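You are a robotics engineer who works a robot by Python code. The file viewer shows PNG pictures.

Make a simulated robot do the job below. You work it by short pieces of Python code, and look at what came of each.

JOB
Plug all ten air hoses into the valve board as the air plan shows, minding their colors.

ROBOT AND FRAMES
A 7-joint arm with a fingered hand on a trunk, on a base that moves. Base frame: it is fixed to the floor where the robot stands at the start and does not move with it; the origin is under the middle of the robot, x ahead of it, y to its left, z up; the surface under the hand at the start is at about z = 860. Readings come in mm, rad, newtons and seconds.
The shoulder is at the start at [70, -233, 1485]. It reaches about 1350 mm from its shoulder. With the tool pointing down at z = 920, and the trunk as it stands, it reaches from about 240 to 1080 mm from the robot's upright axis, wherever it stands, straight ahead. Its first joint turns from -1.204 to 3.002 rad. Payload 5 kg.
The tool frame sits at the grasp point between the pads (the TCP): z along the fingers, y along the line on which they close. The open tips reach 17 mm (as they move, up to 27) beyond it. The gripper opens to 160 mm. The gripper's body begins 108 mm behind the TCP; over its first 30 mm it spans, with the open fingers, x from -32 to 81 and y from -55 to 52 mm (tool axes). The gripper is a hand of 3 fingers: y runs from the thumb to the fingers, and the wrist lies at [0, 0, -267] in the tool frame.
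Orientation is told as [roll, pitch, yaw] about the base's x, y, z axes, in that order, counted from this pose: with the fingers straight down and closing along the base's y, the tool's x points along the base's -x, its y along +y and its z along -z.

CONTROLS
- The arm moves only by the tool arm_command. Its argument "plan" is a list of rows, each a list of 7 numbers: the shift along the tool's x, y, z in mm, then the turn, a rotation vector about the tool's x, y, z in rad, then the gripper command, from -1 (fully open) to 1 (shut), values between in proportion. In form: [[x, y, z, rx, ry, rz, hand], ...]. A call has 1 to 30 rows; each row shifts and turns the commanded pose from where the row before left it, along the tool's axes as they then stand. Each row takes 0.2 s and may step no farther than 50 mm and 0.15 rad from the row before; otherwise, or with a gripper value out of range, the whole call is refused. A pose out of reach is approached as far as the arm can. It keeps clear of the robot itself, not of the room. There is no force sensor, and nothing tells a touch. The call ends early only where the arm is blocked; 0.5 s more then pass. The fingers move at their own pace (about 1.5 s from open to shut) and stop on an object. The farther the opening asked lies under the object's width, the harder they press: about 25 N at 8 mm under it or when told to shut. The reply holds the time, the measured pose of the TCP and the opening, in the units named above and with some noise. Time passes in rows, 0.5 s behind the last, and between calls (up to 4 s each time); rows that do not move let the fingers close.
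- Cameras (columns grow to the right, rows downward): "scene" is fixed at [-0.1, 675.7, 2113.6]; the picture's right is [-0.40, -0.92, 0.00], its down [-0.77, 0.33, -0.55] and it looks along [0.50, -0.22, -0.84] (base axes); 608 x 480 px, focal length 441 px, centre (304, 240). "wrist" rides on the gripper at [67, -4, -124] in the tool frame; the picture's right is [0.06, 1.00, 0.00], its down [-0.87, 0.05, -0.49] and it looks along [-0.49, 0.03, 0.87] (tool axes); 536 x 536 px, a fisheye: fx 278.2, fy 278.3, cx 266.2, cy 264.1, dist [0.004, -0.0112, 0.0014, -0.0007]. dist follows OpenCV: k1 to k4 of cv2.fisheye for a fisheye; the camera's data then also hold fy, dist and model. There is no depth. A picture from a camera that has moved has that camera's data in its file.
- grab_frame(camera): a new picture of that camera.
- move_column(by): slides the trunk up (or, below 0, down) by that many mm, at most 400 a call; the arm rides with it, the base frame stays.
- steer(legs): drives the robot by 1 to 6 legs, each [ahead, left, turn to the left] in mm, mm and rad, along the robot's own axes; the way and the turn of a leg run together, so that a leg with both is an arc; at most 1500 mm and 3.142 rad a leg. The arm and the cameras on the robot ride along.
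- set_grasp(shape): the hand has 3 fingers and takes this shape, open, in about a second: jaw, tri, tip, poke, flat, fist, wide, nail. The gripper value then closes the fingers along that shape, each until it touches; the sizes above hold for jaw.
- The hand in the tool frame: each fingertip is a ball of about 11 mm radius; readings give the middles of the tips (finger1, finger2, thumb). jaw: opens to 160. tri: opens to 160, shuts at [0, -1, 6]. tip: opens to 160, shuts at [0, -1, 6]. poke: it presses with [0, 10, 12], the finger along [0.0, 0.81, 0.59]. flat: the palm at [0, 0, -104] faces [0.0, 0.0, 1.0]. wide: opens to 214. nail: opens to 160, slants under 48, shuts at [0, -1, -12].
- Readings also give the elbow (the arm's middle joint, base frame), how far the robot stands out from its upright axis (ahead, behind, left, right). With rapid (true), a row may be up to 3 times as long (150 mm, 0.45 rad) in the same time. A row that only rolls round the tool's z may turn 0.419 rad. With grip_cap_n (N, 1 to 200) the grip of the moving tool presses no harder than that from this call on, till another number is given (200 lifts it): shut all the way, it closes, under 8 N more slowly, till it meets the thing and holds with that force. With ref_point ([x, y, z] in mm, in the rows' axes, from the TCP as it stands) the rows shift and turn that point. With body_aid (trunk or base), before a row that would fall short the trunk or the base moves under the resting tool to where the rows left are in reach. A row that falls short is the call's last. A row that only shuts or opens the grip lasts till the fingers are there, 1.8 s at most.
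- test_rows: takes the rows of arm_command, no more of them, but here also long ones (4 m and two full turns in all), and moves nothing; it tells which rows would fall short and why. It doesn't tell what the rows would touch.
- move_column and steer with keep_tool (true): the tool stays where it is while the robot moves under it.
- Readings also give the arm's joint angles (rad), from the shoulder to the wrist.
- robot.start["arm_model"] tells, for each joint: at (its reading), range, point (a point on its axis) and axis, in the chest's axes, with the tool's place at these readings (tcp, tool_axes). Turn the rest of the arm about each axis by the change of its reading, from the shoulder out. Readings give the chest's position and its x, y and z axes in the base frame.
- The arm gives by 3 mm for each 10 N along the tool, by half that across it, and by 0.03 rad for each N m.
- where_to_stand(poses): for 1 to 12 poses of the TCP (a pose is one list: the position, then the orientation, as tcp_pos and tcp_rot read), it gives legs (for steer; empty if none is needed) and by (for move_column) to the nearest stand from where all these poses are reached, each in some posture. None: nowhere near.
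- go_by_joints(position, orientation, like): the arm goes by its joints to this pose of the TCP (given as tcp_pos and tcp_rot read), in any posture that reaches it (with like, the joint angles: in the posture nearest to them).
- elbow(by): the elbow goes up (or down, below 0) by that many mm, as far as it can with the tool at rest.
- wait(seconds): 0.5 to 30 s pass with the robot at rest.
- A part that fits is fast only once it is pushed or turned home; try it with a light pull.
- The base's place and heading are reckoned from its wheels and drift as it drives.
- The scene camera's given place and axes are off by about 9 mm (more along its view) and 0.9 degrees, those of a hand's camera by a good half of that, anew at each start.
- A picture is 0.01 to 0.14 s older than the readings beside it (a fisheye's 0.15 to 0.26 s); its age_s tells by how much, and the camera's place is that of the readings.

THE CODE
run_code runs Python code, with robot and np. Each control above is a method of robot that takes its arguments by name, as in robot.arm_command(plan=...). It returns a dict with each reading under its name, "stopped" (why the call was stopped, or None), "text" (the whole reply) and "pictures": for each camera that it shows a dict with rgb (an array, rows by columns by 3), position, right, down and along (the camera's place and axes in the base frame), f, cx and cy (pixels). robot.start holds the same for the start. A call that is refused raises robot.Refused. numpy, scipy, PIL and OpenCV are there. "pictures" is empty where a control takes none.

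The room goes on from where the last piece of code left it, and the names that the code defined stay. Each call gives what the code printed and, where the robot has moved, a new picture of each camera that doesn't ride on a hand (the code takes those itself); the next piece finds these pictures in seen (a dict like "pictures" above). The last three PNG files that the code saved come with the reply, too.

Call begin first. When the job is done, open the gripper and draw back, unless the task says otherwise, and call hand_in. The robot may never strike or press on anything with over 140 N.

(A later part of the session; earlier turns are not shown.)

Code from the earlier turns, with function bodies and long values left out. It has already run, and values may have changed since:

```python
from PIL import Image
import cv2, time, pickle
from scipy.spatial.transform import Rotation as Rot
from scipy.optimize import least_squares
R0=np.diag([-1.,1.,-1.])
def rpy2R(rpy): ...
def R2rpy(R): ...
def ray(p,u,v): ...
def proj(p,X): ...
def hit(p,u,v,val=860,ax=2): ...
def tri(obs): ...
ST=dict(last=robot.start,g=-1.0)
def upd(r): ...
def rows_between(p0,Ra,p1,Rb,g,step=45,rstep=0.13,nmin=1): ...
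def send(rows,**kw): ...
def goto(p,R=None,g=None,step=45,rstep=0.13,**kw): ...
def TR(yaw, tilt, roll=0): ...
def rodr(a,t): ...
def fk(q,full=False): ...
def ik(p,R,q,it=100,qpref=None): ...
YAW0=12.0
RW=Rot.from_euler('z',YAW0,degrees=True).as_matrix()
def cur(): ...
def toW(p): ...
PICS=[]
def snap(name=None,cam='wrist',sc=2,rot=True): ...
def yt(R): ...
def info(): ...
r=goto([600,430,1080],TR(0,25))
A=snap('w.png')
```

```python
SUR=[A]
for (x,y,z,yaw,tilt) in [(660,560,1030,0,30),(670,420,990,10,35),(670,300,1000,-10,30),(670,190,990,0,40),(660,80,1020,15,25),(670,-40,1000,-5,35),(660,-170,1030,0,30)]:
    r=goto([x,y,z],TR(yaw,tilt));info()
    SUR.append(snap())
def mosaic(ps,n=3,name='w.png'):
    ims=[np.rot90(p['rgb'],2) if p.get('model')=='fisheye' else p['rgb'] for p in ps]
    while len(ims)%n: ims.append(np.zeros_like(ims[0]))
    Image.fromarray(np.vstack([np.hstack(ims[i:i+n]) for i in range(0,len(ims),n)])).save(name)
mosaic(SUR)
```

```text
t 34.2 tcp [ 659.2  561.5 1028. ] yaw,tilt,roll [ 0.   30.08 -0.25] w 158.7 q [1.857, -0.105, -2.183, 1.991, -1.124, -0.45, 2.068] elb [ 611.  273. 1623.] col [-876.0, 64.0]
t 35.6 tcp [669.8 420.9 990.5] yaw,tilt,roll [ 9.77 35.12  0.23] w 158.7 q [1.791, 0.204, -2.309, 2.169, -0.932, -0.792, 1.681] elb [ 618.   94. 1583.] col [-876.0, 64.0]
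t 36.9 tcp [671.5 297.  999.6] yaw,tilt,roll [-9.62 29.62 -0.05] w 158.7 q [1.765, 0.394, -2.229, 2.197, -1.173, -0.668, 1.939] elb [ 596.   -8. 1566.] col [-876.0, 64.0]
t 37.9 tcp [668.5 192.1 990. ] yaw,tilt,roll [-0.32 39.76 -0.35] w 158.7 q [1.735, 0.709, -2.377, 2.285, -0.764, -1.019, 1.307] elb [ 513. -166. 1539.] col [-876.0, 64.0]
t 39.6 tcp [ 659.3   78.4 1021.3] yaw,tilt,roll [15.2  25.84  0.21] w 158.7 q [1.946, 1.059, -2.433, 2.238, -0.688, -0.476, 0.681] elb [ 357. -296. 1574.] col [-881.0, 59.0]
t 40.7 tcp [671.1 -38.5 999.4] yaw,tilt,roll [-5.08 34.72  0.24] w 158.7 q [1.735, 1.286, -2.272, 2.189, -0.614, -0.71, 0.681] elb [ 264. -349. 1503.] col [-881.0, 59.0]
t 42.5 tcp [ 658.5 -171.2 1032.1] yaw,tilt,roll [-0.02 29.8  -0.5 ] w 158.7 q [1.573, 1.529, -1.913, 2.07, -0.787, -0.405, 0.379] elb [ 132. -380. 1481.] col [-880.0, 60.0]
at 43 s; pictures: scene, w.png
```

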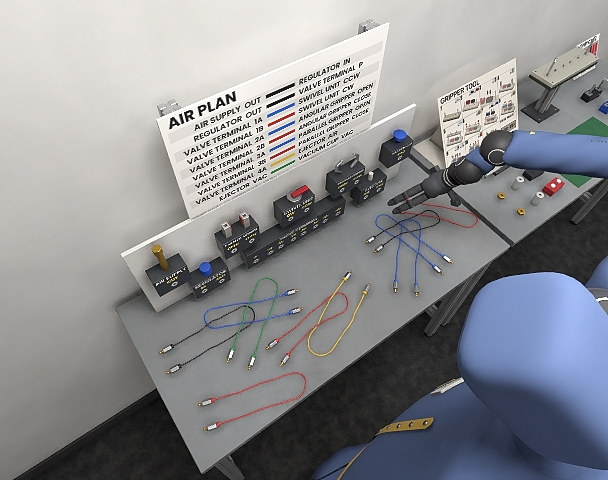

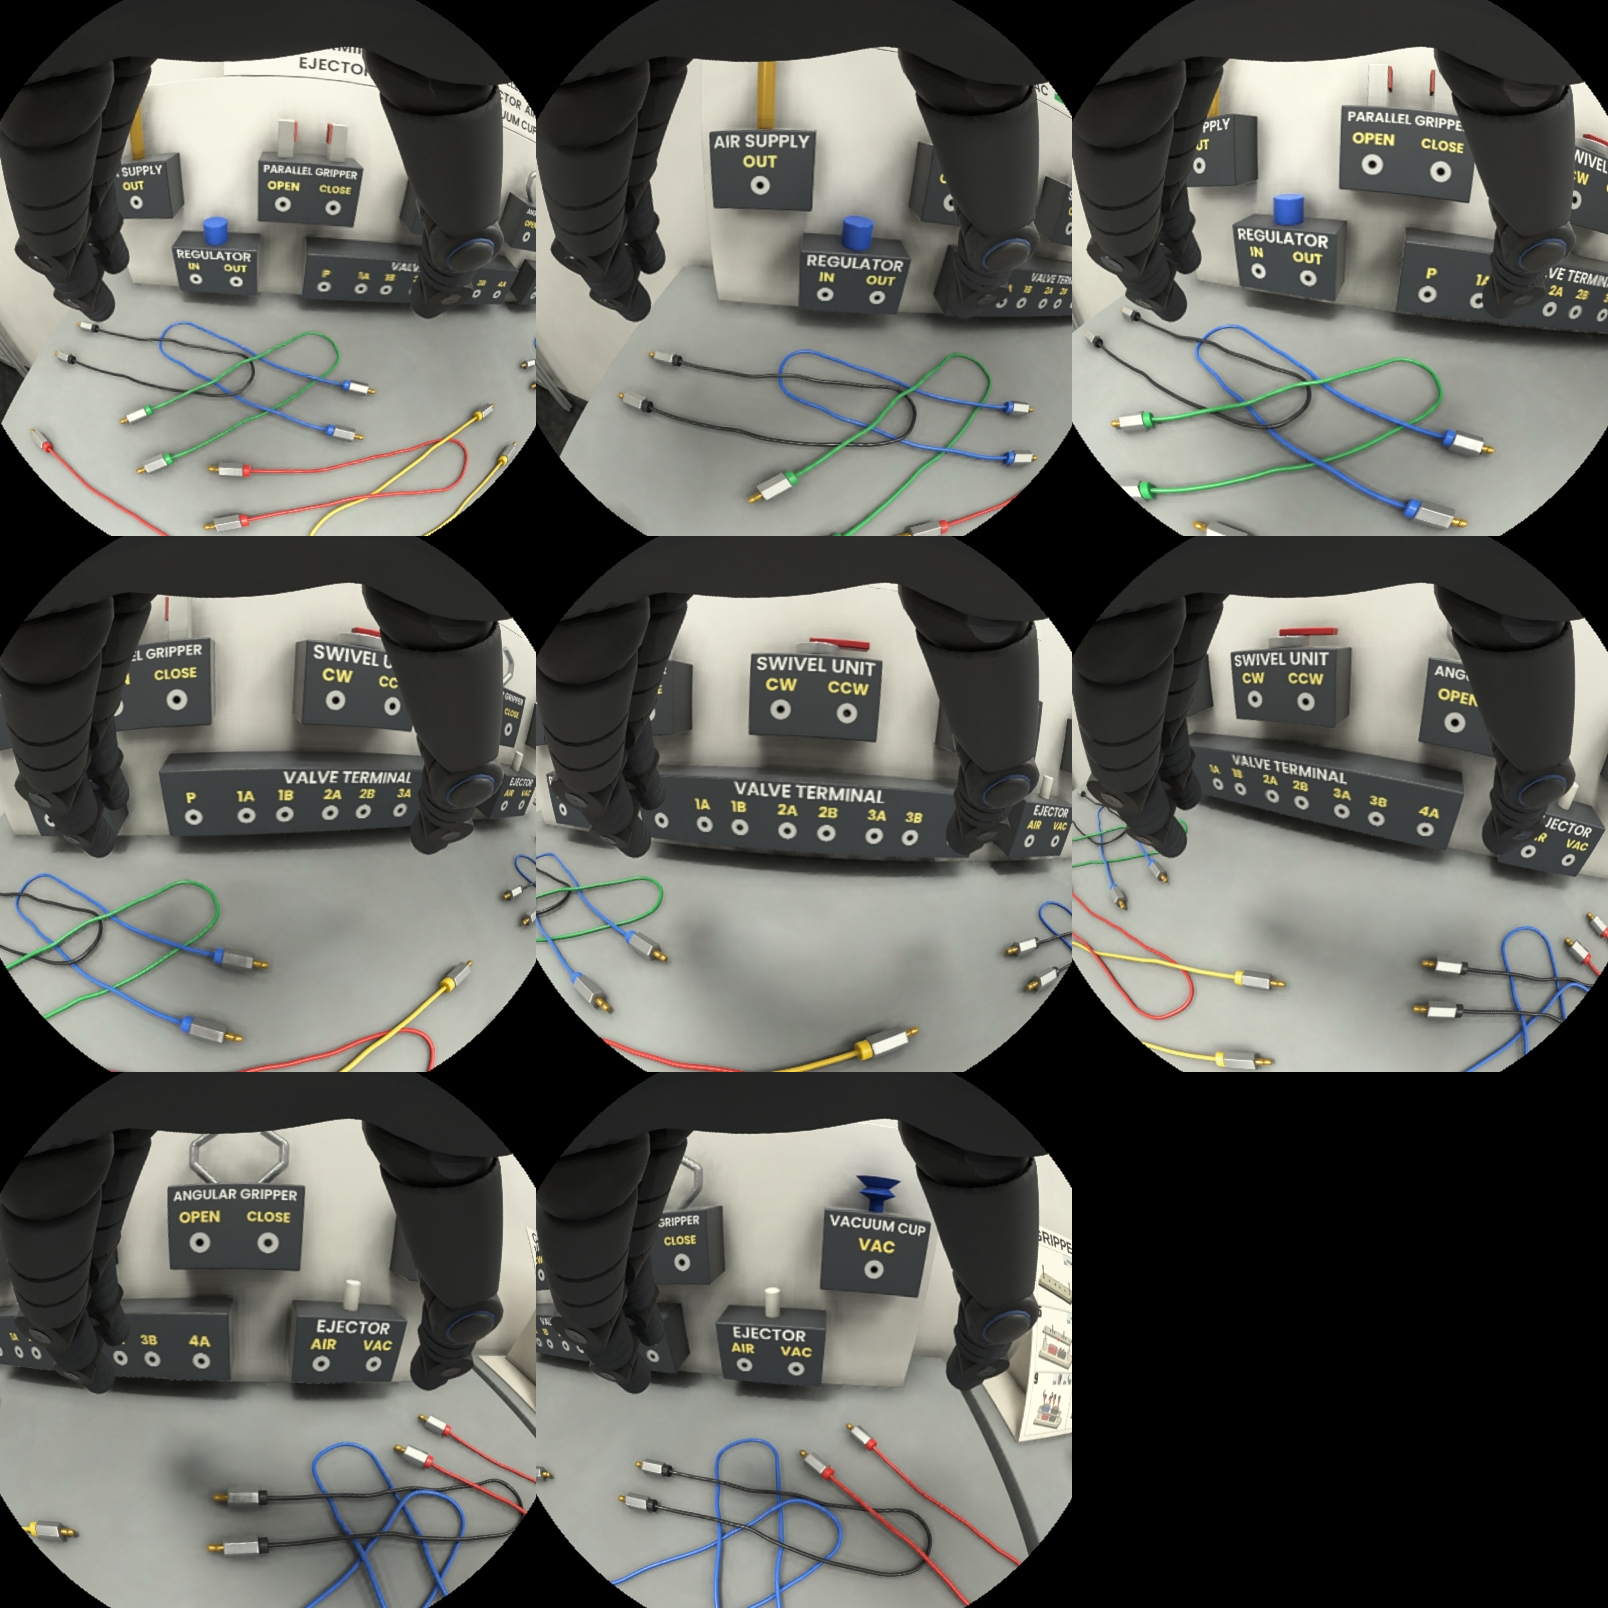

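```python
clicks={
'ASout':{0:(136,202),1:(760,185),2:(1199,165)},
'REGin':{0:(196,279),1:(825,294),2:(1258,271)},
'REGout':{0:(236,281),1:(877,297),2:(1308,278)},
'PGopen':{0:(283,204),2:(1372,164)},
'PGclose':{0:(333,207),2:(1440,171),3:(177,699)},
'P':{0:(324,287),2:(1428,293),3:(193,816),4:(661,820)},
'1A':{0:(361,288),3:(246,815),4:(704,824),5:(1218,784)},
'1B':{0:(386,290),3:(285,813),4:(740,827),5:(1240,788)},
'2A':{2:(1549,309),3:(330,812),4:(787,830),5:(1272,796)},
'2B':{2:(1576,311),3:(363,811),4:(827,833),5:(1301,802)},
'3A':{3:(400,809),4:(874,835),5:(1341,810),6:(120,1357)},
'3B':{4:(909,837),5:(1376,818),6:(152,1359)},
'4A':{5:(1425,829),6:(201,1360),7:(652,1355)},
'CW':{3:(335,700),4:(780,709),5:(1255,699)},
'CCW':{3:(392,706),4:(846,712),5:(1306,701)},
'AGopen':{5:(1454,722),6:(200,1242)},
'AGclose':{6:(268,1242),7:(682,1262),3:(508,729)},
'EJair':{5:(1528,851),6:(321,1364),7:(744,1364)},
'EJvac':{5:(1568,860),6:(373,1363),7:(796,1368)},
'VAC':{7:(873,1269)}}
PORT={}
for n,d in clicks.items():
    obs=[(SUR[i],535-(x%536),535-(y%536)) for i,(x,y) in d.items()]
    if len(obs)>1: X,e=tri(obs)
    else: X,e=hit(*obs[0],val=PORT['EJvac'][0],ax=0),None
    PORT[n]=X;print(n,X.round(1),e)
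```

```text
ASout [ 797.7  613.3 1042.1] [1.0, 0.6, 0.5]
REGin [797.6 543.2 921.1] [0.6, 0.3, 0.9]
REGout [798.  483.2 920.9] [1.0, 0.4, 0.9]
PGopen [ 799.9  422.9 1040.9] [0.7, 0.7]
PGclose [ 794.4  363.8 1042. ] [2.0, 1.1, 1.4]
P [794.7 358.4 922.1] [1.1, 0.5, 2.3, 1.4]
1A [796.4 303.5 921.2] [2.2, 2.2, 1.4, 0.9]
1B [795.9 263.  921.6] [1.6, 1.8, 1.9, 1.9]
2A [797.  213.6 919.9] [1.1, 0.9, 0.8, 1.2]
2B [796.1 172.8 920.5] [1.2, 1.6, 1.7, 1.5]
3A [798.8 122.3 920. ] [0.6, 1.8, 1.6, 1.8]
3B [800.8  82.2 918.1] [1.6, 0.8, 1.2]
4A [790.2  25.8 925.9] [1.4, 2.3, 1.2]
CW [ 799.5  224.  1040.7] [0.4, 1.3, 1.4]
CCW [ 798.9  162.9 1041. ] [0.6, 1.0, 1.5]
AGopen [ 802.3   20.9 1041. ] [0.4, 0.4]
AGclose [ 793.9  -38.1 1041.9] [2.6, 2.1, 1.4]
EJair [789.6 -97.2 924.6] [1.2, 2.2, 1.2]
EJvac [ 789.2 -156.2  924.7] [0.9, 1.3, 0.8]
VAC [ 789.2 -224.1 1042.6] None
at 43 s; pictures: none, as the robot has not moved
```

```python
from scipy import ndimage as ndi
def rect(p,C,U,V,hw,hh,res):
    # orthographic patch round C; columns along U, rows along V
    a=np.arange(-hw,hw+1e-6,res);b=np.arange(-hh,hh+1e-6,res)
    X=np.asarray(C,float)+a[None,:,None]*np.asarray(U,float)+b[:,None,None]*np.asarray(V,float)
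    uv=proj(p,X).astype(np.float32)
    return cv2.remap(p['rgb'],uv[...,0],uv[...,1],cv2.INTER_CUBIC)
def ringfind(p,C,sr=8,res=0.2,ro=9.0,ri=3.8):
    hw=sr+12
    im=rect(p,C,[0,-1,0],[0,0,-1],hw,hw,res).astype(np.float32)
    g=im.min(2)
    a=np.arange(-12,12+1e-6,res);rr=np.hypot(a[None],a[:,None])
    T=ndi.gaussian_filter(((rr<ro)&(rr>ri)).astype(np.float32),0.8/res)
    m=cv2.matchTemplate(g,T,cv2.TM_CCOEFF_NORMED)
    i,j=np.unravel_index(m.argmax(),m.shape)
    X=np.array(C,float)+np.array([0,-(j*res-sr),-(i*res-sr)])
    return X,proj(p,X),float(m.max())
tiles=[]
for n in ['PGclose','CW','1B','AGopen','EJair','REGout']:
    row=[]
    for i in list(clicks[n])[-2:]:
        X,uv,sc=ringfind(SUR[i],PORT[n]);print(n,i,X,sc)
        row.append(rect(SUR[i],X,[0,-1,0],[0,0,-1],15,15,0.12))
    tiles.append(np.vstack(row))
Image.fromarray(np.hstack(tiles)).save('w.png')
```

```text
PGclose 2 [ 794.385  363.371 1040.828] 0.9732195734977722
PGclose 3 [ 794.385  365.771 1041.228] 0.9721599817276001
CW 4 [ 799.549  223.028 1039.92 ] 0.9610627889633179
CW 5 [ 799.549  225.428 1042.52 ] 0.9695903062820435
1B 4 [795.92  263.247 919.762] 0.9896315932273865
1B 5 [795.92  263.047 922.962] 0.9771543145179749
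AGopen 5 [ 802.275   20.522 1040.55 ] 0.9440863132476807
AGopen 6 [ 802.275   21.522 1041.35 ] 0.9508012533187866
EJair 6 [789.593 -98.983 923.987] 0.9906389117240906
EJair 7 [789.593 -96.383 924.987] 0.9902142882347107
REGout 1 [797.952 482.996 920.545] 0.9858970642089844
REGout 2 [797.952 483.996 920.145] 0.9846463203430176
at 43 s; pictures: w.png
```

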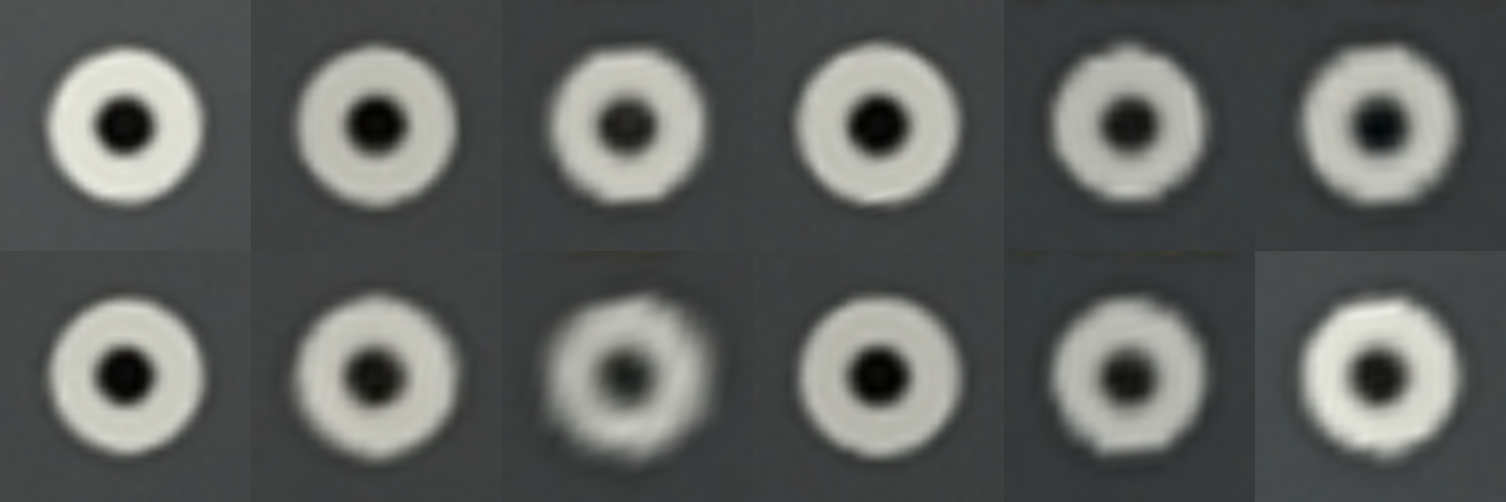

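```python
r=goto([660,100,1020],TR(0,25));info()
for k in range(6):
    r=upd(robot.wait(seconds=0.5));p=snap();info()
    X,uv,sc=ringfind(p,PORT['3A']);print('   ',p['position'],p['along'],uv,X)
for k in range(4):
    send([[0,0,0,0,0,0,-1]]);info()
```

```text
t 45.0 tcp [ 662.3  102.3 1017.9] yaw,tilt,roll [-0.21 25.15 -0.16] w 158.7 q [1.571, 1.045, -1.906, 2.25, -1.112, -0.614, 1.103] elb [ 384. -291. 1472.] col [-876.0, 64.0]
t 45.5 tcp [ 662.2  102.  1018. ] yaw,tilt,roll [-0.21 25.15 -0.16] w 158.7 q [1.571, 1.045, -1.906, 2.25, -1.112, -0.614, 1.101] elb [ 384. -291. 1472.] col [-876.0, 64.0]
    [ 547.79    99.175 1103.6  ] [ 0.814  0.025 -0.58 ] [281.08  259.582] [798.848 123.533 917.644]
t 46.0 tcp [ 662.   101.9 1018. ] yaw,tilt,roll [-0.21 25.15 -0.16] w 158.7 q [1.571, 1.047, -1.906, 2.25, -1.112, -0.614, 1.101] elb [ 384. -289. 1473.] col [-876.0, 64.0]
    [ 547.672   99.098 1103.6  ] [ 0.815  0.025 -0.58 ] [281.1   259.632] [798.848 123.533 917.644]
t 46.5 tcp [ 662.   101.9 1018. ] yaw,tilt,roll [-0.21 25.15 -0.16] w 158.7 q [1.571, 1.047, -1.906, 2.25, -1.112, -0.614, 1.101] elb [ 384. -289. 1473.] col [-876.0, 64.0]
    [ 547.672   99.098 1103.6  ] [ 0.815  0.025 -0.58 ] [281.1   259.632] [798.848 123.533 917.644]
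t 47.0 tcp [ 662.   101.9 1018. ] yaw,tilt,roll [-0.21 25.15 -0.16] w 158.7 q [1.571, 1.047, -1.906, 2.25, -1.112, -0.614, 1.101] elb [ 384. -289. 1473.] col [-876.0, 64.0]
    [ 547.672   99.098 1103.6  ] [ 0.815  0.025 -0.58 ] [281.101 259.632] [798.848 123.533 917.644]
t 47.6 tcp [ 662.   101.9 1018. ] yaw,tilt,roll [-0.21 25.15 -0.16] w 158.7 q [1.571, 1.047, -1.906, 2.25, -1.112, -0.614, 1.101] elb [ 384. -289. 1473.] col [-876.0, 64.0]
    [ 547.672   99.098 1103.6  ] [ 0.815  0.025 -0.58 ] [281.101 259.632] [798.848 123.533 917.644]
t 48.1 tcp [ 662.   101.9 1018. ] yaw,tilt,roll [-0.21 25.15 -0.16] w 158.7 q [1.571, 1.047, -1.906, 2.25, -1.112, -0.614, 1.101] elb [ 384. -289. 1473.] col [-876.0, 64.0]
    [ 547.672   99.098 1103.6  ] [ 0.815  0.025 -0.58 ] [281.101 259.61 ] [798.848 123.533 917.644]
t 49.0 tcp [ 661.5  101.8 1019.7] yaw,tilt,roll [-0.16 25.15 -0.05] w 158.7 q [1.573, 1.047, -1.906, 2.251, -1.112, -0.614, 1.103] elb [ 383. -286. 1474.] col [-876.0, 64.0]
t 49.3 tcp [ 661.6  101.7 1019.7] yaw,tilt,roll [-0.21 25.15 -0.16] w 158.7 q [1.573, 1.047, -1.906, 2.25, -1.112, -0.614, 1.103] elb [ 383. -286. 1474.] col [-876.0, 64.0]
t 49.6 tcp [ 661.6  101.7 1019.7] yaw,tilt,roll [-0.21 25.15 -0.16] w 158.7 q [1.573, 1.047, -1.906, 2.25, -1.112, -0.614, 1.103] elb [ 383. -286. 1474.] col [-876.0, 64.0]
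t 49.9 tcp [ 661.6  101.7 1019.7] yaw,tilt,roll [-0.21 25.15 -0.16] w 158.7 q [1.573, 1.047, -1.906, 2.25, -1.112, -0.614, 1.103] elb [ 383. -286. 1474.] col [-876.0, 64.0]
at 50 s; pictures: scene
```

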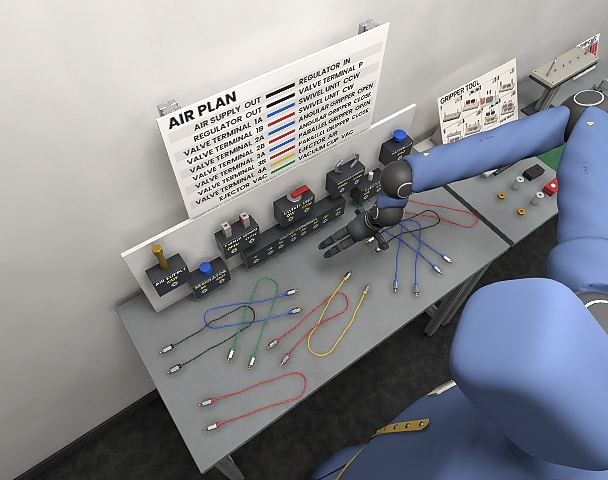

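```python
SUR.append(PICS[-1])
for (x,y,z,yaw,tilt,roll) in [(690,140,1040,-35,20,0),(700,190,980,-20,10,10),(700,200,1080,0,15,-15),(680,250,980,30,30,0),(660,200,960,0,50,0),(690,230,1040,45,15,0),(700,330,970,20,10,-15),(680,480,1000,-30,25,0),(690,560,1060,10,20,15),(700,520,960,0,15,0),(620,200,1100,0,25,0),(690,-100,970,-20,20,0),(690,-170,1060,10,20,-10)]:
    r=goto([x,y,z],TR(yaw,tilt,roll));robot.wait(seconds=0.5);upd(robot.wait(seconds=0.5));info()
    SUR.append(snap())
mosaic(SUR[9:],4)
```

```text
t 52.4 tcp [ 689.4  140.3 1039. ] yaw,tilt,roll [-34.93  19.82   0.43] w 158.7 q [1.777, 0.726, -2.094, 2.133, -1.302, -0.394, 1.998] elb [ 509. -166. 1557.] col [-876.0, 64.0]
t 54.4 tcp [700.9 190.1 980.5] yaw,tilt,roll [-19.93   9.88   9.77] w 158.7 q [1.653, 0.82, -2.051, 2.039, -0.988, -0.304, 1.503] elb [ 479. -206. 1503.] col [-876.0, 64.0]
t 57.4 tcp [ 698.6  199.5 1080.3] yaw,tilt,roll [  0.09  15.08 -15.07] w 158.7 q [1.897, 0.527, -2.162, 2.11, -1.316, -0.25, 1.501] elb [ 554.  -75. 1626.] col [-876.0, 64.0]
t 60.6 tcp [680.1 249.5 979.7] yaw,tilt,roll [29.77 30.08  0.  ] w 158.7 q [1.635, 0.846, -2.175, 2.18, -0.613, -0.592, 0.534] elb [ 471. -222. 1500.] col [-885.0, 55.0]
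t 63.9 tcp [661.4 199.7 960.3] yaw,tilt,roll [-0.05 49.96 -0.26] w 158.7 q [1.349, 0.915, -2.229, 2.281, 0.243, -1.286, 0.145] elb [ 425. -247. 1388.] col [-877.0, 63.0]
t 67.2 tcp [ 686.8  229.9 1041. ] yaw,tilt,roll [45.29 15.13  0.39] w 158.7 q [1.595, 0.857, -1.827, 2.091, -1.11, -0.209, 0.396] elb [ 470. -217. 1487.] col [-877.0, 63.0]
t 70.4 tcp [701.7 331.4 968.8] yaw,tilt,roll [ 19.99  10.08 -14.9 ] w 158.7 q [1.642, 0.346, -2.07, 1.93, -1.288, -0.358, 1.216] elb [ 609.   24. 1514.] col [-883.0, 57.0]
t 74.2 tcp [ 679.8  478.5 1000.8] yaw,tilt,roll [-29.96  25.15  -0.41] w 158.7 q [1.77, -0.019, -2.15, 1.89, -1.293, -0.279, 2.426] elb [ 624.  225. 1574.] col [-875.0, 65.0]
t 76.8 tcp [ 688.   559.6 1058.9] yaw,tilt,roll [ 9.91 19.79 15.09] w 158.7 q [1.794, 0.243, -2.059, 1.993, -0.819, -0.314, 1.539] elb [ 615.   79. 1587.] col [-875.0, 65.0]
t 78.8 tcp [699.7 521.2 958.4] yaw,tilt,roll [-0.17 15.24  0.11] w 158.7 q [1.723, 0.073, -2.157, 1.82, -1.016, -0.255, 1.716] elb [ 631.  170. 1552.] col [-875.0, 65.0]
t 82.4 tcp [ 622.9  197.7 1103.2] yaw,tilt,roll [ 0.04 24.98  0.26] w 158.7 q [2.042, 0.7, -2.314, 2.412, -1.026, -0.499, 1.564] elb [ 480. -163. 1665.] col [-875.0, 65.0]
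t 86.3 tcp [ 689.3 -100.6  967.1] yaw,tilt,roll [-20.25  20.34  -0.16] w 158.7 q [1.646, 1.206, -2.1, 1.977, -0.956, -0.469, 1.031] elb [ 305. -332. 1498.] col [-890.0, 50.0]
t 88.8 tcp [ 692.7 -167.6 1060.9] yaw,tilt,roll [ 10.38  19.8  -10.15] w 158.7 q [1.782, 1.367, -2.025, 1.991, -1.07, -0.361, 0.344] elb [ 220. -362. 1509.] col [-882.0, 58.0]
at 89 s; pictures: scene
```

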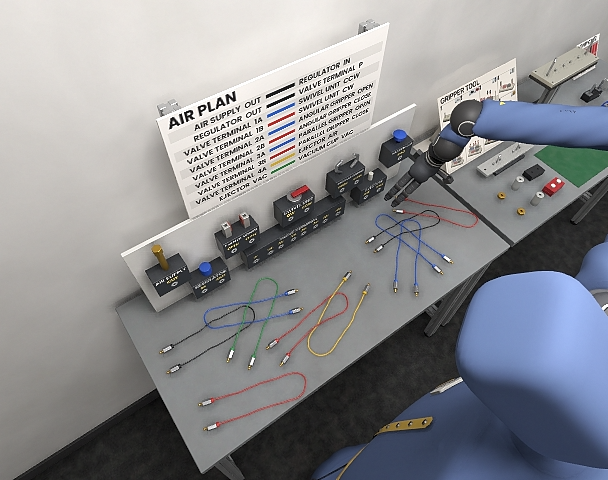

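```python
names=list(PORT)
for n in names: PORT[n][0]=797; PORT[n][2]=921 if PORT[n][2]<980 else 1041
def detect_all(p,thr=0.88,sr=10):
    out={}
    for n in names:
        C=PORT[n];uv=proj(p,C);D=C-p['position'];d=np.linalg.norm(D)
        if not(8<uv[0]<528 and 8<uv[1]<528) or D@p['along']<0.3*d or D[0]/d<0.45 or d>520: continue
        X,uv,sc=ringfind(p,C,sr=sr,res=0.25,ro=9.5,ri=3.75)
        if sc>thr: out[n]=uv
    return out
DET=[detect_all(p) for p in SUR]
print([len(d) for d in DET])
# nominal mount from pictures
ms=[(p['tcp'][1].T@(p['position']-p['tcp'][0]),p['tcp'][1].T@np.c_[p['right'],p['down'],p['along']]) for p in SUR]
print(np.mean([m[0] for m in ms],0),np.std([m[0] for m in ms],0))
CT0=np.mean([m[0] for m in ms],0);CR0=Rot.from_matrix(np.array([m[1] for m in ms])).mean().as_matrix();print(CR0)
def withcam(p,ct,cr,dt=None,dr=None):
    t,R=p['tcp']
    if dt is not None: t=t+dt;R=Rot.from_rotvec(dr).as_matrix()@R
    q=dict(p);M=R@cr;q['position']=t+R@ct;q['right'],q['down'],q['along']=M.T;return q
N=len(SUR)
def unpack(x):
    ct=CT0+x[:3];cr=CR0@Rot.from_rotvec(x[3:6]).as_matrix()
    yz=x[8:8+2*len(names)].reshape(-1,2)
    P=np.c_[x[6]+x[7]*(yz[:,0]-200),yz]
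    return ct,cr,P,x[8+2*len(names):].reshape(N,6)
def res(x):
    ct,cr,P,d=unpack(x);out=[]
    for i,p in enumerate(SUR):
        q=withcam(p,ct,cr,d[i,:3],d[i,3:])
        ks=list(DET[i])
        if ks: out.append(((proj(q,P[[names.index(k) for k in ks]])-np.array([DET[i][k] for k in ks]))/0.15).ravel())
    out.append((d[:,:3]/1.0).ravel());out.append((d[:,3:]/0.002).ravel())
    return np.concatenate(out)
x0=np.r_[np.zeros(6),797,0,np.array([PORT[n][1:] for n in names]).ravel(),np.zeros(6*N)]
sol=least_squares(res,x0,loss='soft_l1',x_scale='jac')
ct,cr,P,d=unpack(sol.x);print(sol.x[:8],ct);print(np.sqrt(np.mean(sol.fun[:-6*N]**2))*0.15)
cov=np.linalg.inv(sol.jac.T@sol.jac);print(np.sqrt(np.diag(cov))[:8])
for n,X in zip(names,P):print(n,X.round(1))
print(d*[1,1,1,1000,1000,1000])
```

```text
[8, 6, 8, 11, 12, 12, 9, 6, 9, 12, 10, 9, 10, 12, 11, 9, 9, 5, 3, 13, 4, 4]
[  65.476   -3.695 -124.785] [1.029 1.262 0.913]
[[ 0.062 -0.869 -0.491]
 [ 0.998  0.055  0.03 ]
 [ 0.    -0.491  0.871]]
[ -6.513  -3.604   4.41    0.003  -0.001  -0.002 802.45    0.004] [  58.963   -7.298 -120.375]
0.05117763195477616
[0.824 0.775 1.208 0.001 0.001 0.001 0.75  0.001]
ASout [ 804.2  609.7 1040.8]
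REGin [803.9 539.6 920.5]
REGout [803.7 479.6 920.5]
PGopen [ 803.4  419.6 1040.7]
PGclose [ 803.1  359.6 1040.6]
P [803.1 354.5 920.4]
1A [802.9 299.4 920.3]
1B [802.7 259.4 920.3]
2A [802.5 209.3 920.2]
2B [802.3 169.2 920.1]
3A [802.1 119.2 920.1]
3B [801.9  79.1 920. ]
4A [801.7  24.1 919.9]
CW [ 802.5  219.3 1040.5]
CCW [ 802.3  159.2 1040.4]
AGopen [ 801.7   19.2 1040.2]
AGclose [ 801.4  -41.3 1040.1]
EJair [ 801.2 -101.3  919.7]
EJvac [ 800.9 -161.4  919.6]
VAC [ 800.6 -231.5 1039.9]
[[-1.04  -0.875 -0.33  -0.437  1.647 -0.766]
 [-0.517  0.619 -0.839 -1.357  0.489 -0.086]
 [ 0.067 -1.397  0.372  2.188  0.403  0.431]
 [ 0.37  -0.002  1.566  2.941 -1.384 -0.076]
 [ 0.782  0.824  0.422 -0.933 -0.231 -3.312]
 [-0.619  0.567 -0.36  -0.551  0.384 -2.83 ]
 [-0.065  2.06  -1.014 -2.773  1.701  8.097]
 [-0.328  0.256 -0.512  0.289  0.749  0.012]
 [-0.127  0.154  0.828  1.825  0.052 -0.639]
 [-0.552 -0.695  0.938 -1.139  0.509  2.089]
 [-0.074 -0.811 -0.246  0.013 -1.044  1.158]
 [-0.175 -0.528  0.341 -0.453 -0.144 -0.665]
 [ 0.121 -0.038 -0.263  1.977 -0.227  1.041]
 [-0.166  0.725 -0.241  0.774  0.115  0.18 ]
 [ 0.157  0.202 -0.254  0.742  0.188  0.81 ]
 [ 0.17  -0.077 -0.345  0.177  0.484  0.075]
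 [ 0.3    0.281 -1.372 -0.492 -0.059  0.245]
 [ 1.238  0.256  0.137  0.223 -0.862 -0.026]
 [-0.142 -0.2    0.665 -0.063 -0.21  -0.513]
 [-0.649 -0.082  0.099 -2.739  0.252 -1.136]
 [ 1.538  0.123  0.966 -0.191 -0.86   0.531]
 [ 0.449 -1.595 -0.139  0.226  0.118 -0.922]]
at 89 s; pictures: none, as the robot has not moved
```

```python
IDEAL=dict(ASout=(610,1040),REGin=(540,920),REGout=(480,920),PGopen=(420,1040),PGclose=(360,1040),P=(355,920),CW=(220,1040),CCW=(160,1040),AGopen=(20,1040),AGclose=(-40,1040),EJair=(-100,920),EJvac=(-160,920),VAC=(-230,1040))
IDEAL.update({'1A':(300,920),'1B':(260,920),'2A':(210,920),'2B':(170,920),'3A':(120,920),'3B':(80,920),'4A':(25,920)})
PORT={n:np.array([800.,*IDEAL[n]]) for n in names}
CT0=np.mean([m[0] for m in ms[9:]],0);CR0=Rot.from_matrix(np.array([m[1] for m in ms[9:]])).mean().as_matrix();print(CT0,np.std([m[0] for m in ms[9:]],0))
def toolfrompic(p):
    M=np.c_[p['right'],p['down'],p['along']];M=Rot.from_matrix(M).as_matrix();R=M@CR0.T
    return p['position']-R@CT0,R
for p in SUR: p['tcp']=toolfrompic(p)
PI=np.array([PORT[n] for n in names]);PC=np.array([800,190,950.])
def unpack(x):
    ct=CT0+x[:3];cr=CR0@Rot.from_rotvec(x[3:6]).as_matrix()
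    P=(PI-PC)@Rot.from_rotvec(x[9:12]).as_matrix().T+PC+x[6:9]
    return ct,cr,P,x[12:].reshape(N,6)
sol=least_squares(res,np.zeros(12+6*N),loss='soft_l1',x_scale='jac')
ct,cr,P,d=unpack(sol.x);print(sol.x[:12]*np.r_[1,1,1,1e3,1e3,1e3,1,1,1,1e3,1e3,1e3],ct);print(np.sqrt(np.mean(sol.fun[:-6*N]**2))*0.15)
print(d.std(0)*[1,1,1,1000,1000,1000])
```

```text
[  65.398   -4.101 -124.804] [1.005 1.269 0.955]
[-8.283 -3.127  4.781  3.584 -0.936 -2.036  3.892 -0.31   0.837  0.484  0.712 -5.482] [  57.115   -7.228 -120.023]
0.06954272661558286
[0.667 1.053 0.492 1.306 0.884 2.407]
at 89 s; pictures: none, as the robot has not moved
```

```python
CT=np.array([58.0,-7.3,-120.2]);CR=cr.copy()
Rb=Rot.from_rotvec(sol.x[9:12]).as_matrix();tb=PC+sol.x[6:9]-Rb@PC+np.array([-0.7,0,-0.3])
RW0=Rot.from_euler('z',12,degrees=True).as_matrix()
RW=RW0@Rb;TW=RW0@tb
def cur():
    r=ST['last']; return RW.T@(np.array(r['tcp_pos'],float)-TW), RW.T@rpy2R(r['tcp_rot'])
def toW(p):
    p=dict(p)
    for k in('right','down','along'): p[k]=RW.T@np.array(p[k],float)
    p['position']=RW.T@(np.array(p['position'],float)-TW)
    return p
def snap(name=None,cam='wrist',sc=2,rot=True):
    r=robot.grab_frame(camera=cam); p=toW(r['pictures'][cam])
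    if cam=='wrist':
        p['tcp']=toolfrompic(p); p=withcam(p,CT,CR)
    p['read']=cur(); p['tips']=np.array(ST['last']['fingertips']);p['id']=len(PICS); PICS.append(p)
    if name: show(p,name,sc)
    return p
def show(p,name='w.png',sc=2,pts=None):
    im=cv2.resize(p['rgb'],None,fx=sc,fy=sc,interpolation=cv2.INTER_CUBIC)
    if pts is not None:
        for uv in np.atleast_2d(proj(p,np.array(pts))):
            cv2.circle(im,tuple(int(round(((c+0.5)*sc-0.5)*16)) for c in uv),32,(255,0,255),-1,cv2.LINE_AA,4)
    if p.get('model')=='fisheye': im=np.rot90(im,2)
    Image.fromarray(im).save(name)
def info():
    r=ST['last'];p,R=cur()
    print('t',r['time_s'],'tcp',p.round(1),'yaw,tilt,roll',yt(R).round(2),'w',r['width'],'q',np.round(r['joint angles'],2),'elb',(RW.T@r['elbow']).round(),'col',r['trunk travel left (down, up)'][0])
    for l in r['text'].split('\n'):
        if 'out of reach' in l or 'block' in l or 'short' in l: print('   !!',l)
goto([640,-50,1000],TR(0,10));
goto([670,-20,905],TR(0,0));info()
B1=snap('w1.png');print(B1['tcp'][0])
goto([690,-20,920],TR(0,30));info()
B2=snap('w2.png');print(B2['tcp'][0])
```

```text
t 91.3 tcp [672.1 -21.2 903. ] yaw,tilt,roll [ 0.06 -0.07  0.14] w 158.7 q [ 1.52  1.01 -2.01  1.8  -1.1  -0.14  0.77] elb [ 396. -276. 1465.] col -881.0
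[670.813 -21.287 904.932]
t 92.7 tcp [688.1 -20.  921.8] yaw,tilt,roll [-0.2  30.18 -0.18] w 158.7 q [ 1.43  1.21 -2.03  2.05 -0.59 -0.64  0.56] elb [ 299. -331. 1450.] col -891.0
[689.684 -20.93  920.969]
at 93 s; pictures: scene, w1.png, w2.png
```

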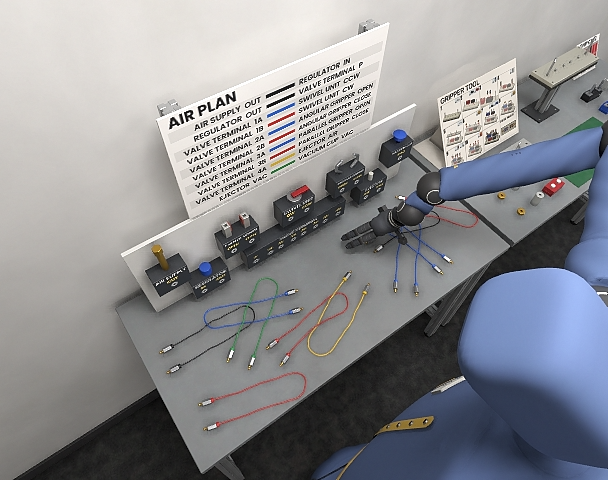

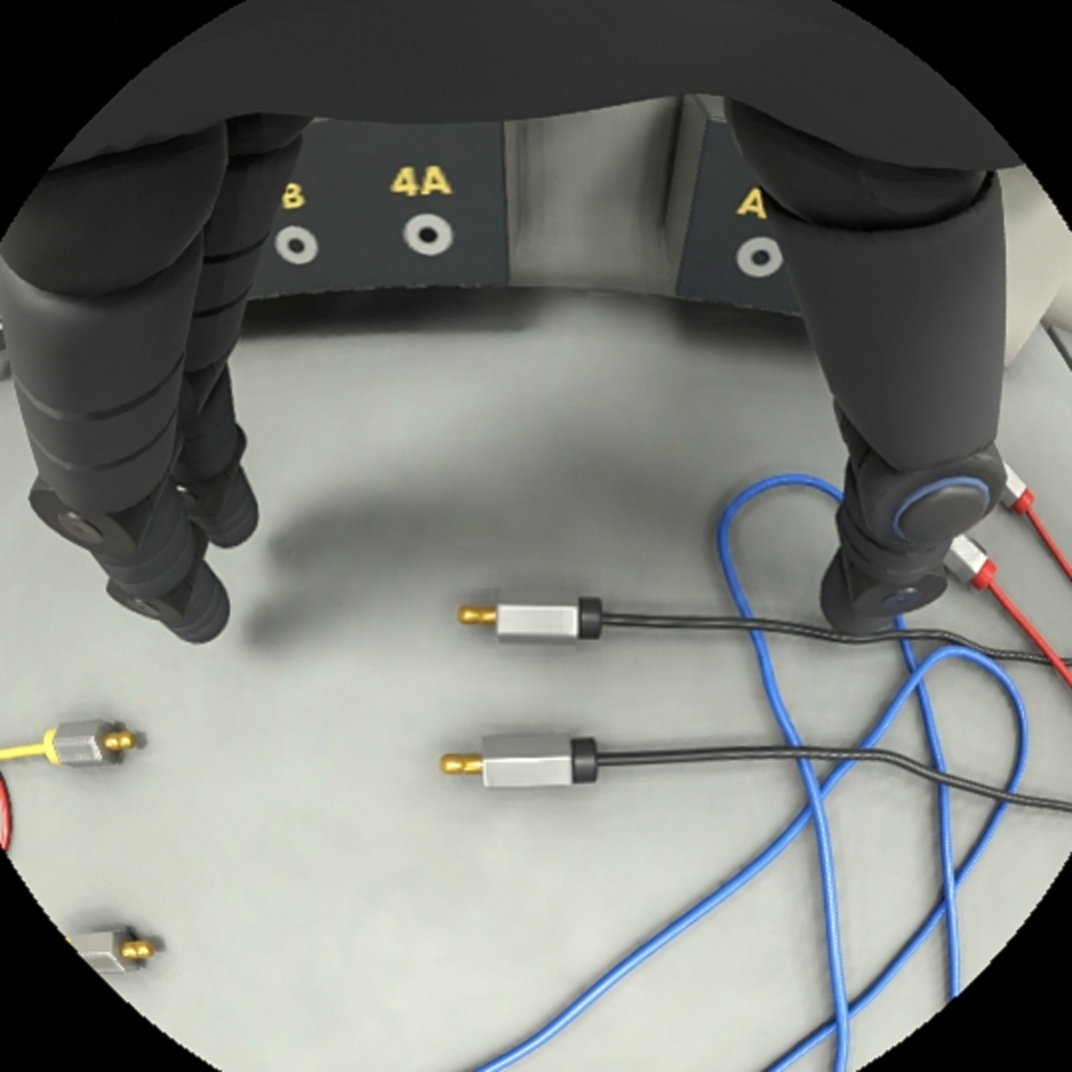

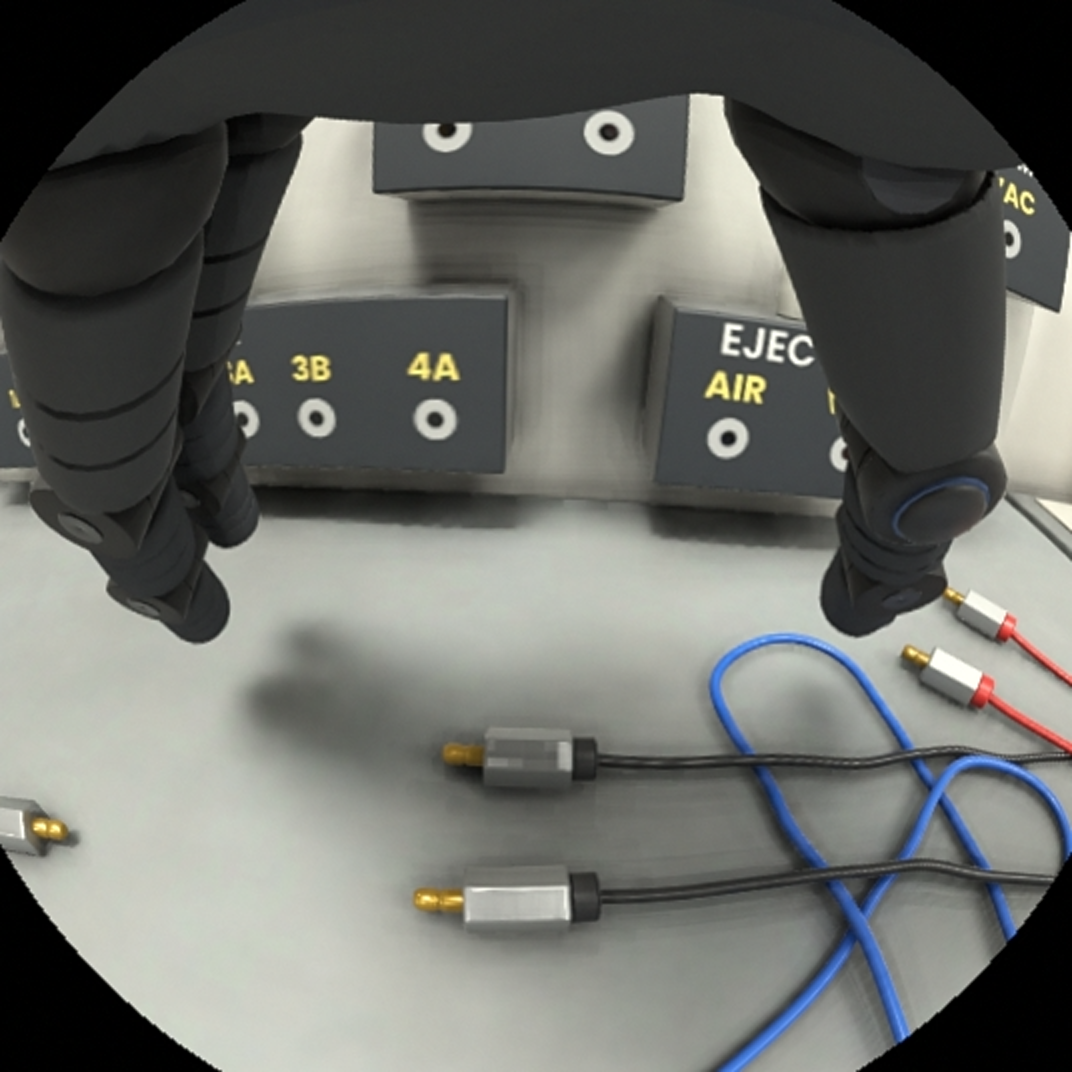

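```python
def px(x,y,sc=2): return 535-((x+0.5)/sc-0.5),535-((y+0.5)/sc-0.5)
for n,a,b in [('tip2',(440,764),(414,899)),('col2',(598,759),(600,896)),('tip1',(458,615),(443,754)),('col1',(602,619),(598,759))]:
    print(n,tri([(B1,*px(*a)),(B2,*px(*b))]))
def grid(im,res,step=10,col=(255,0,255)):
    im=im.copy();h,w=im.shape[:2];cx=(w-1)/2;cy=(h-1)/2
    for k in range(-100,101):
        x=int(round(cx+k*step/res));y=int(round(cy+k*step/res))
        if 0<=x<w: cv2.line(im,(x,0),(x,12 if k else 25),col,1);cv2.line(im,(x,h-1),(x,h-13),col,1)
        if 0<=y<h: cv2.line(im,(0,y),(12 if k else 25,y),col,1);cv2.line(im,(w-1,y),(w-13,y),col,1)
    return im
a=[grid(rect(p,[637,-15,868],[0,-1,0],[-1,0,0],40,40,0.1),0.1) for p in(B1,B2)]
Image.fromarray(np.hstack(a)).save('w1.png')
```

```text
tip2 (array([627.808,  -1.206, 871.442]), [0.2, 0.2])
col2 (array([632.283, -43.664, 871.72 ]), [0.2, 0.2])
tip1 (array([672.666,  -0.99 , 870.712]), [0.1, 0.1])
col1 (array([673.651, -43.808, 871.964]), [0.0, 0.0])
at 93 s; pictures: w1.png
```

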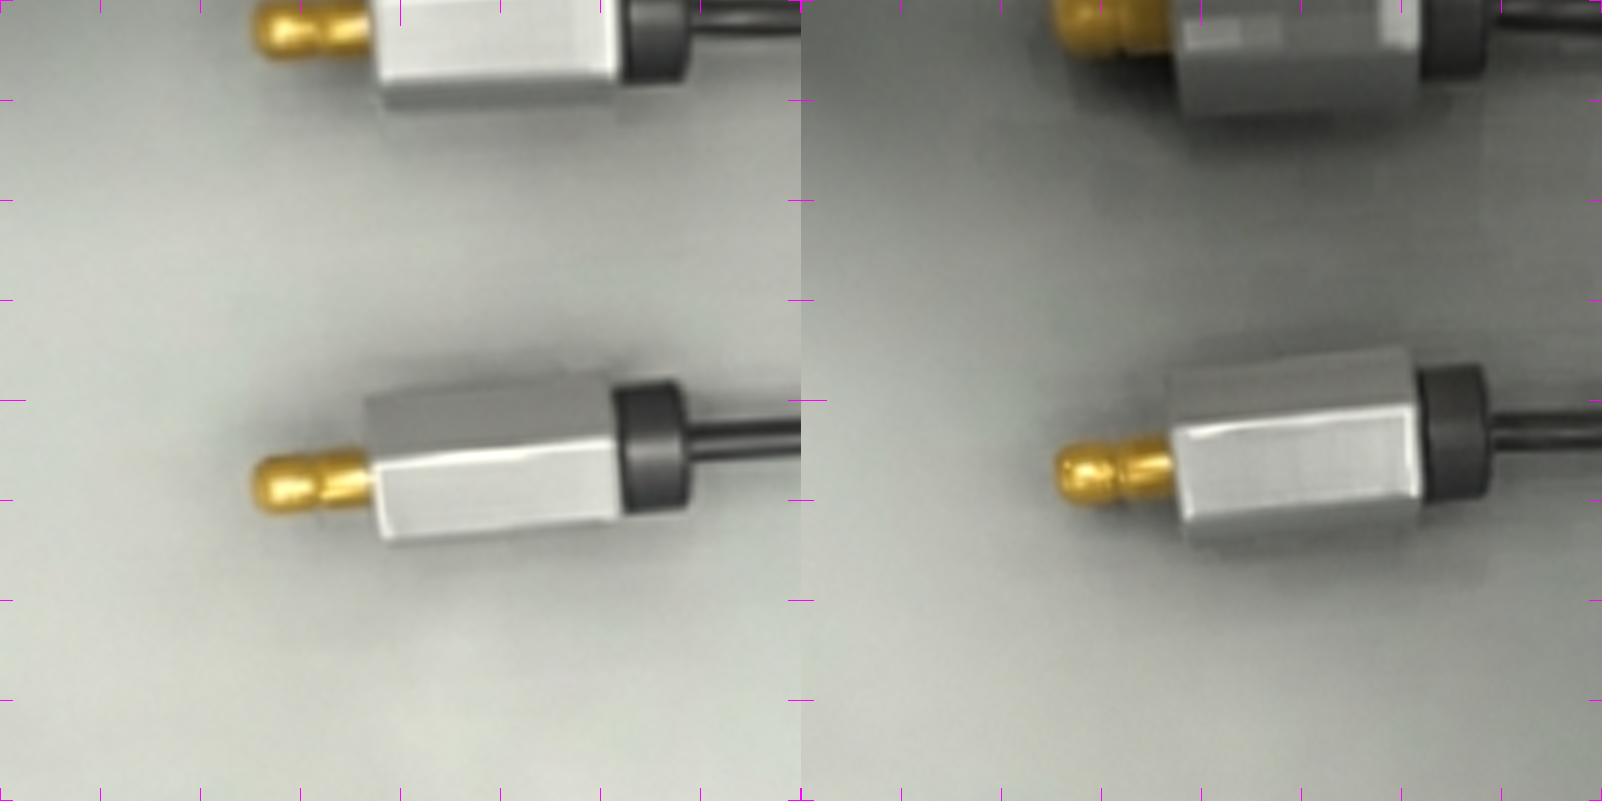

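```python
goto([680,130,960],TR(0,0));info()
def sphere_outline(p,C,r):
    D=C-p['position'];d=np.linalg.norm(D);D/=d;u=np.cross(D,[0.3,0.5,0.8]);u/=np.linalg.norm(u);v=np.cross(D,u)
    a=np.linspace(0,2*np.pi,40)[:,None];rr=r*np.sqrt(1-(r/d)**2)
    return proj(p,C-D*r*r/d+rr*(np.cos(a)*u+np.sin(a)*v))
def drawpoly(im,uv,sc,col=(255,0,255),closed=False):
    cv2.polylines(im,[np.round(((uv+0.5)*sc-0.5)*16).astype(np.int32)],closed,col,1,cv2.LINE_AA,4)
def bright(im,g=0.55): return (255*(im/255.)**g).astype(np.uint8)
HP={};ims=[]
for sh in ['jaw','tip','nail']:
    upd(robot.set_grasp(shape=sh));ST['g']=0.82
    r=send([[0,0,0,0,0,0,0.82]]);upd(robot.wait(seconds=0.5));print(sh,r['width'],r['fingertips'])
    p=snap();HP[sh]=p
    im=cv2.resize(bright(p['rgb']),None,fx=2,fy=2,interpolation=cv2.INTER_CUBIC)
    for t in p['tips']: drawpoly(im,sphere_outline(p,p['tcp'][0]+p['tcp'][1]@t,11),2)
    Image.fromarray(np.rot90(im,2)[60:800]).save(sh+'.png')
```

```text
t 94.2 tcp [683.1 129.4 959.8] yaw,tilt,roll [0.12 0.38 0.09] w 158.7 q [ 1.59  0.83 -1.96  1.92 -1.21 -0.12  1.07] elb [ 477. -205. 1480.] col -882.0
jaw 13.4 [[15.3, 9.4, 3.3], [-16.0, 9.9, 3.1], [-0.1, -12.0, 1.1]]
tip 15.3 [[15.4, 16.1, 6.0], [-15.3, 16.2, 6.5], [-0.7, -19.6, 4.3]]
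nail 15.1 [[15.4, 18.2, -11.5], [-14.7, 18.2, -12.0], [0.0, -19.1, -13.4]]
at 107 s; pictures: scene, jaw.png, tip.png, nail.png
```

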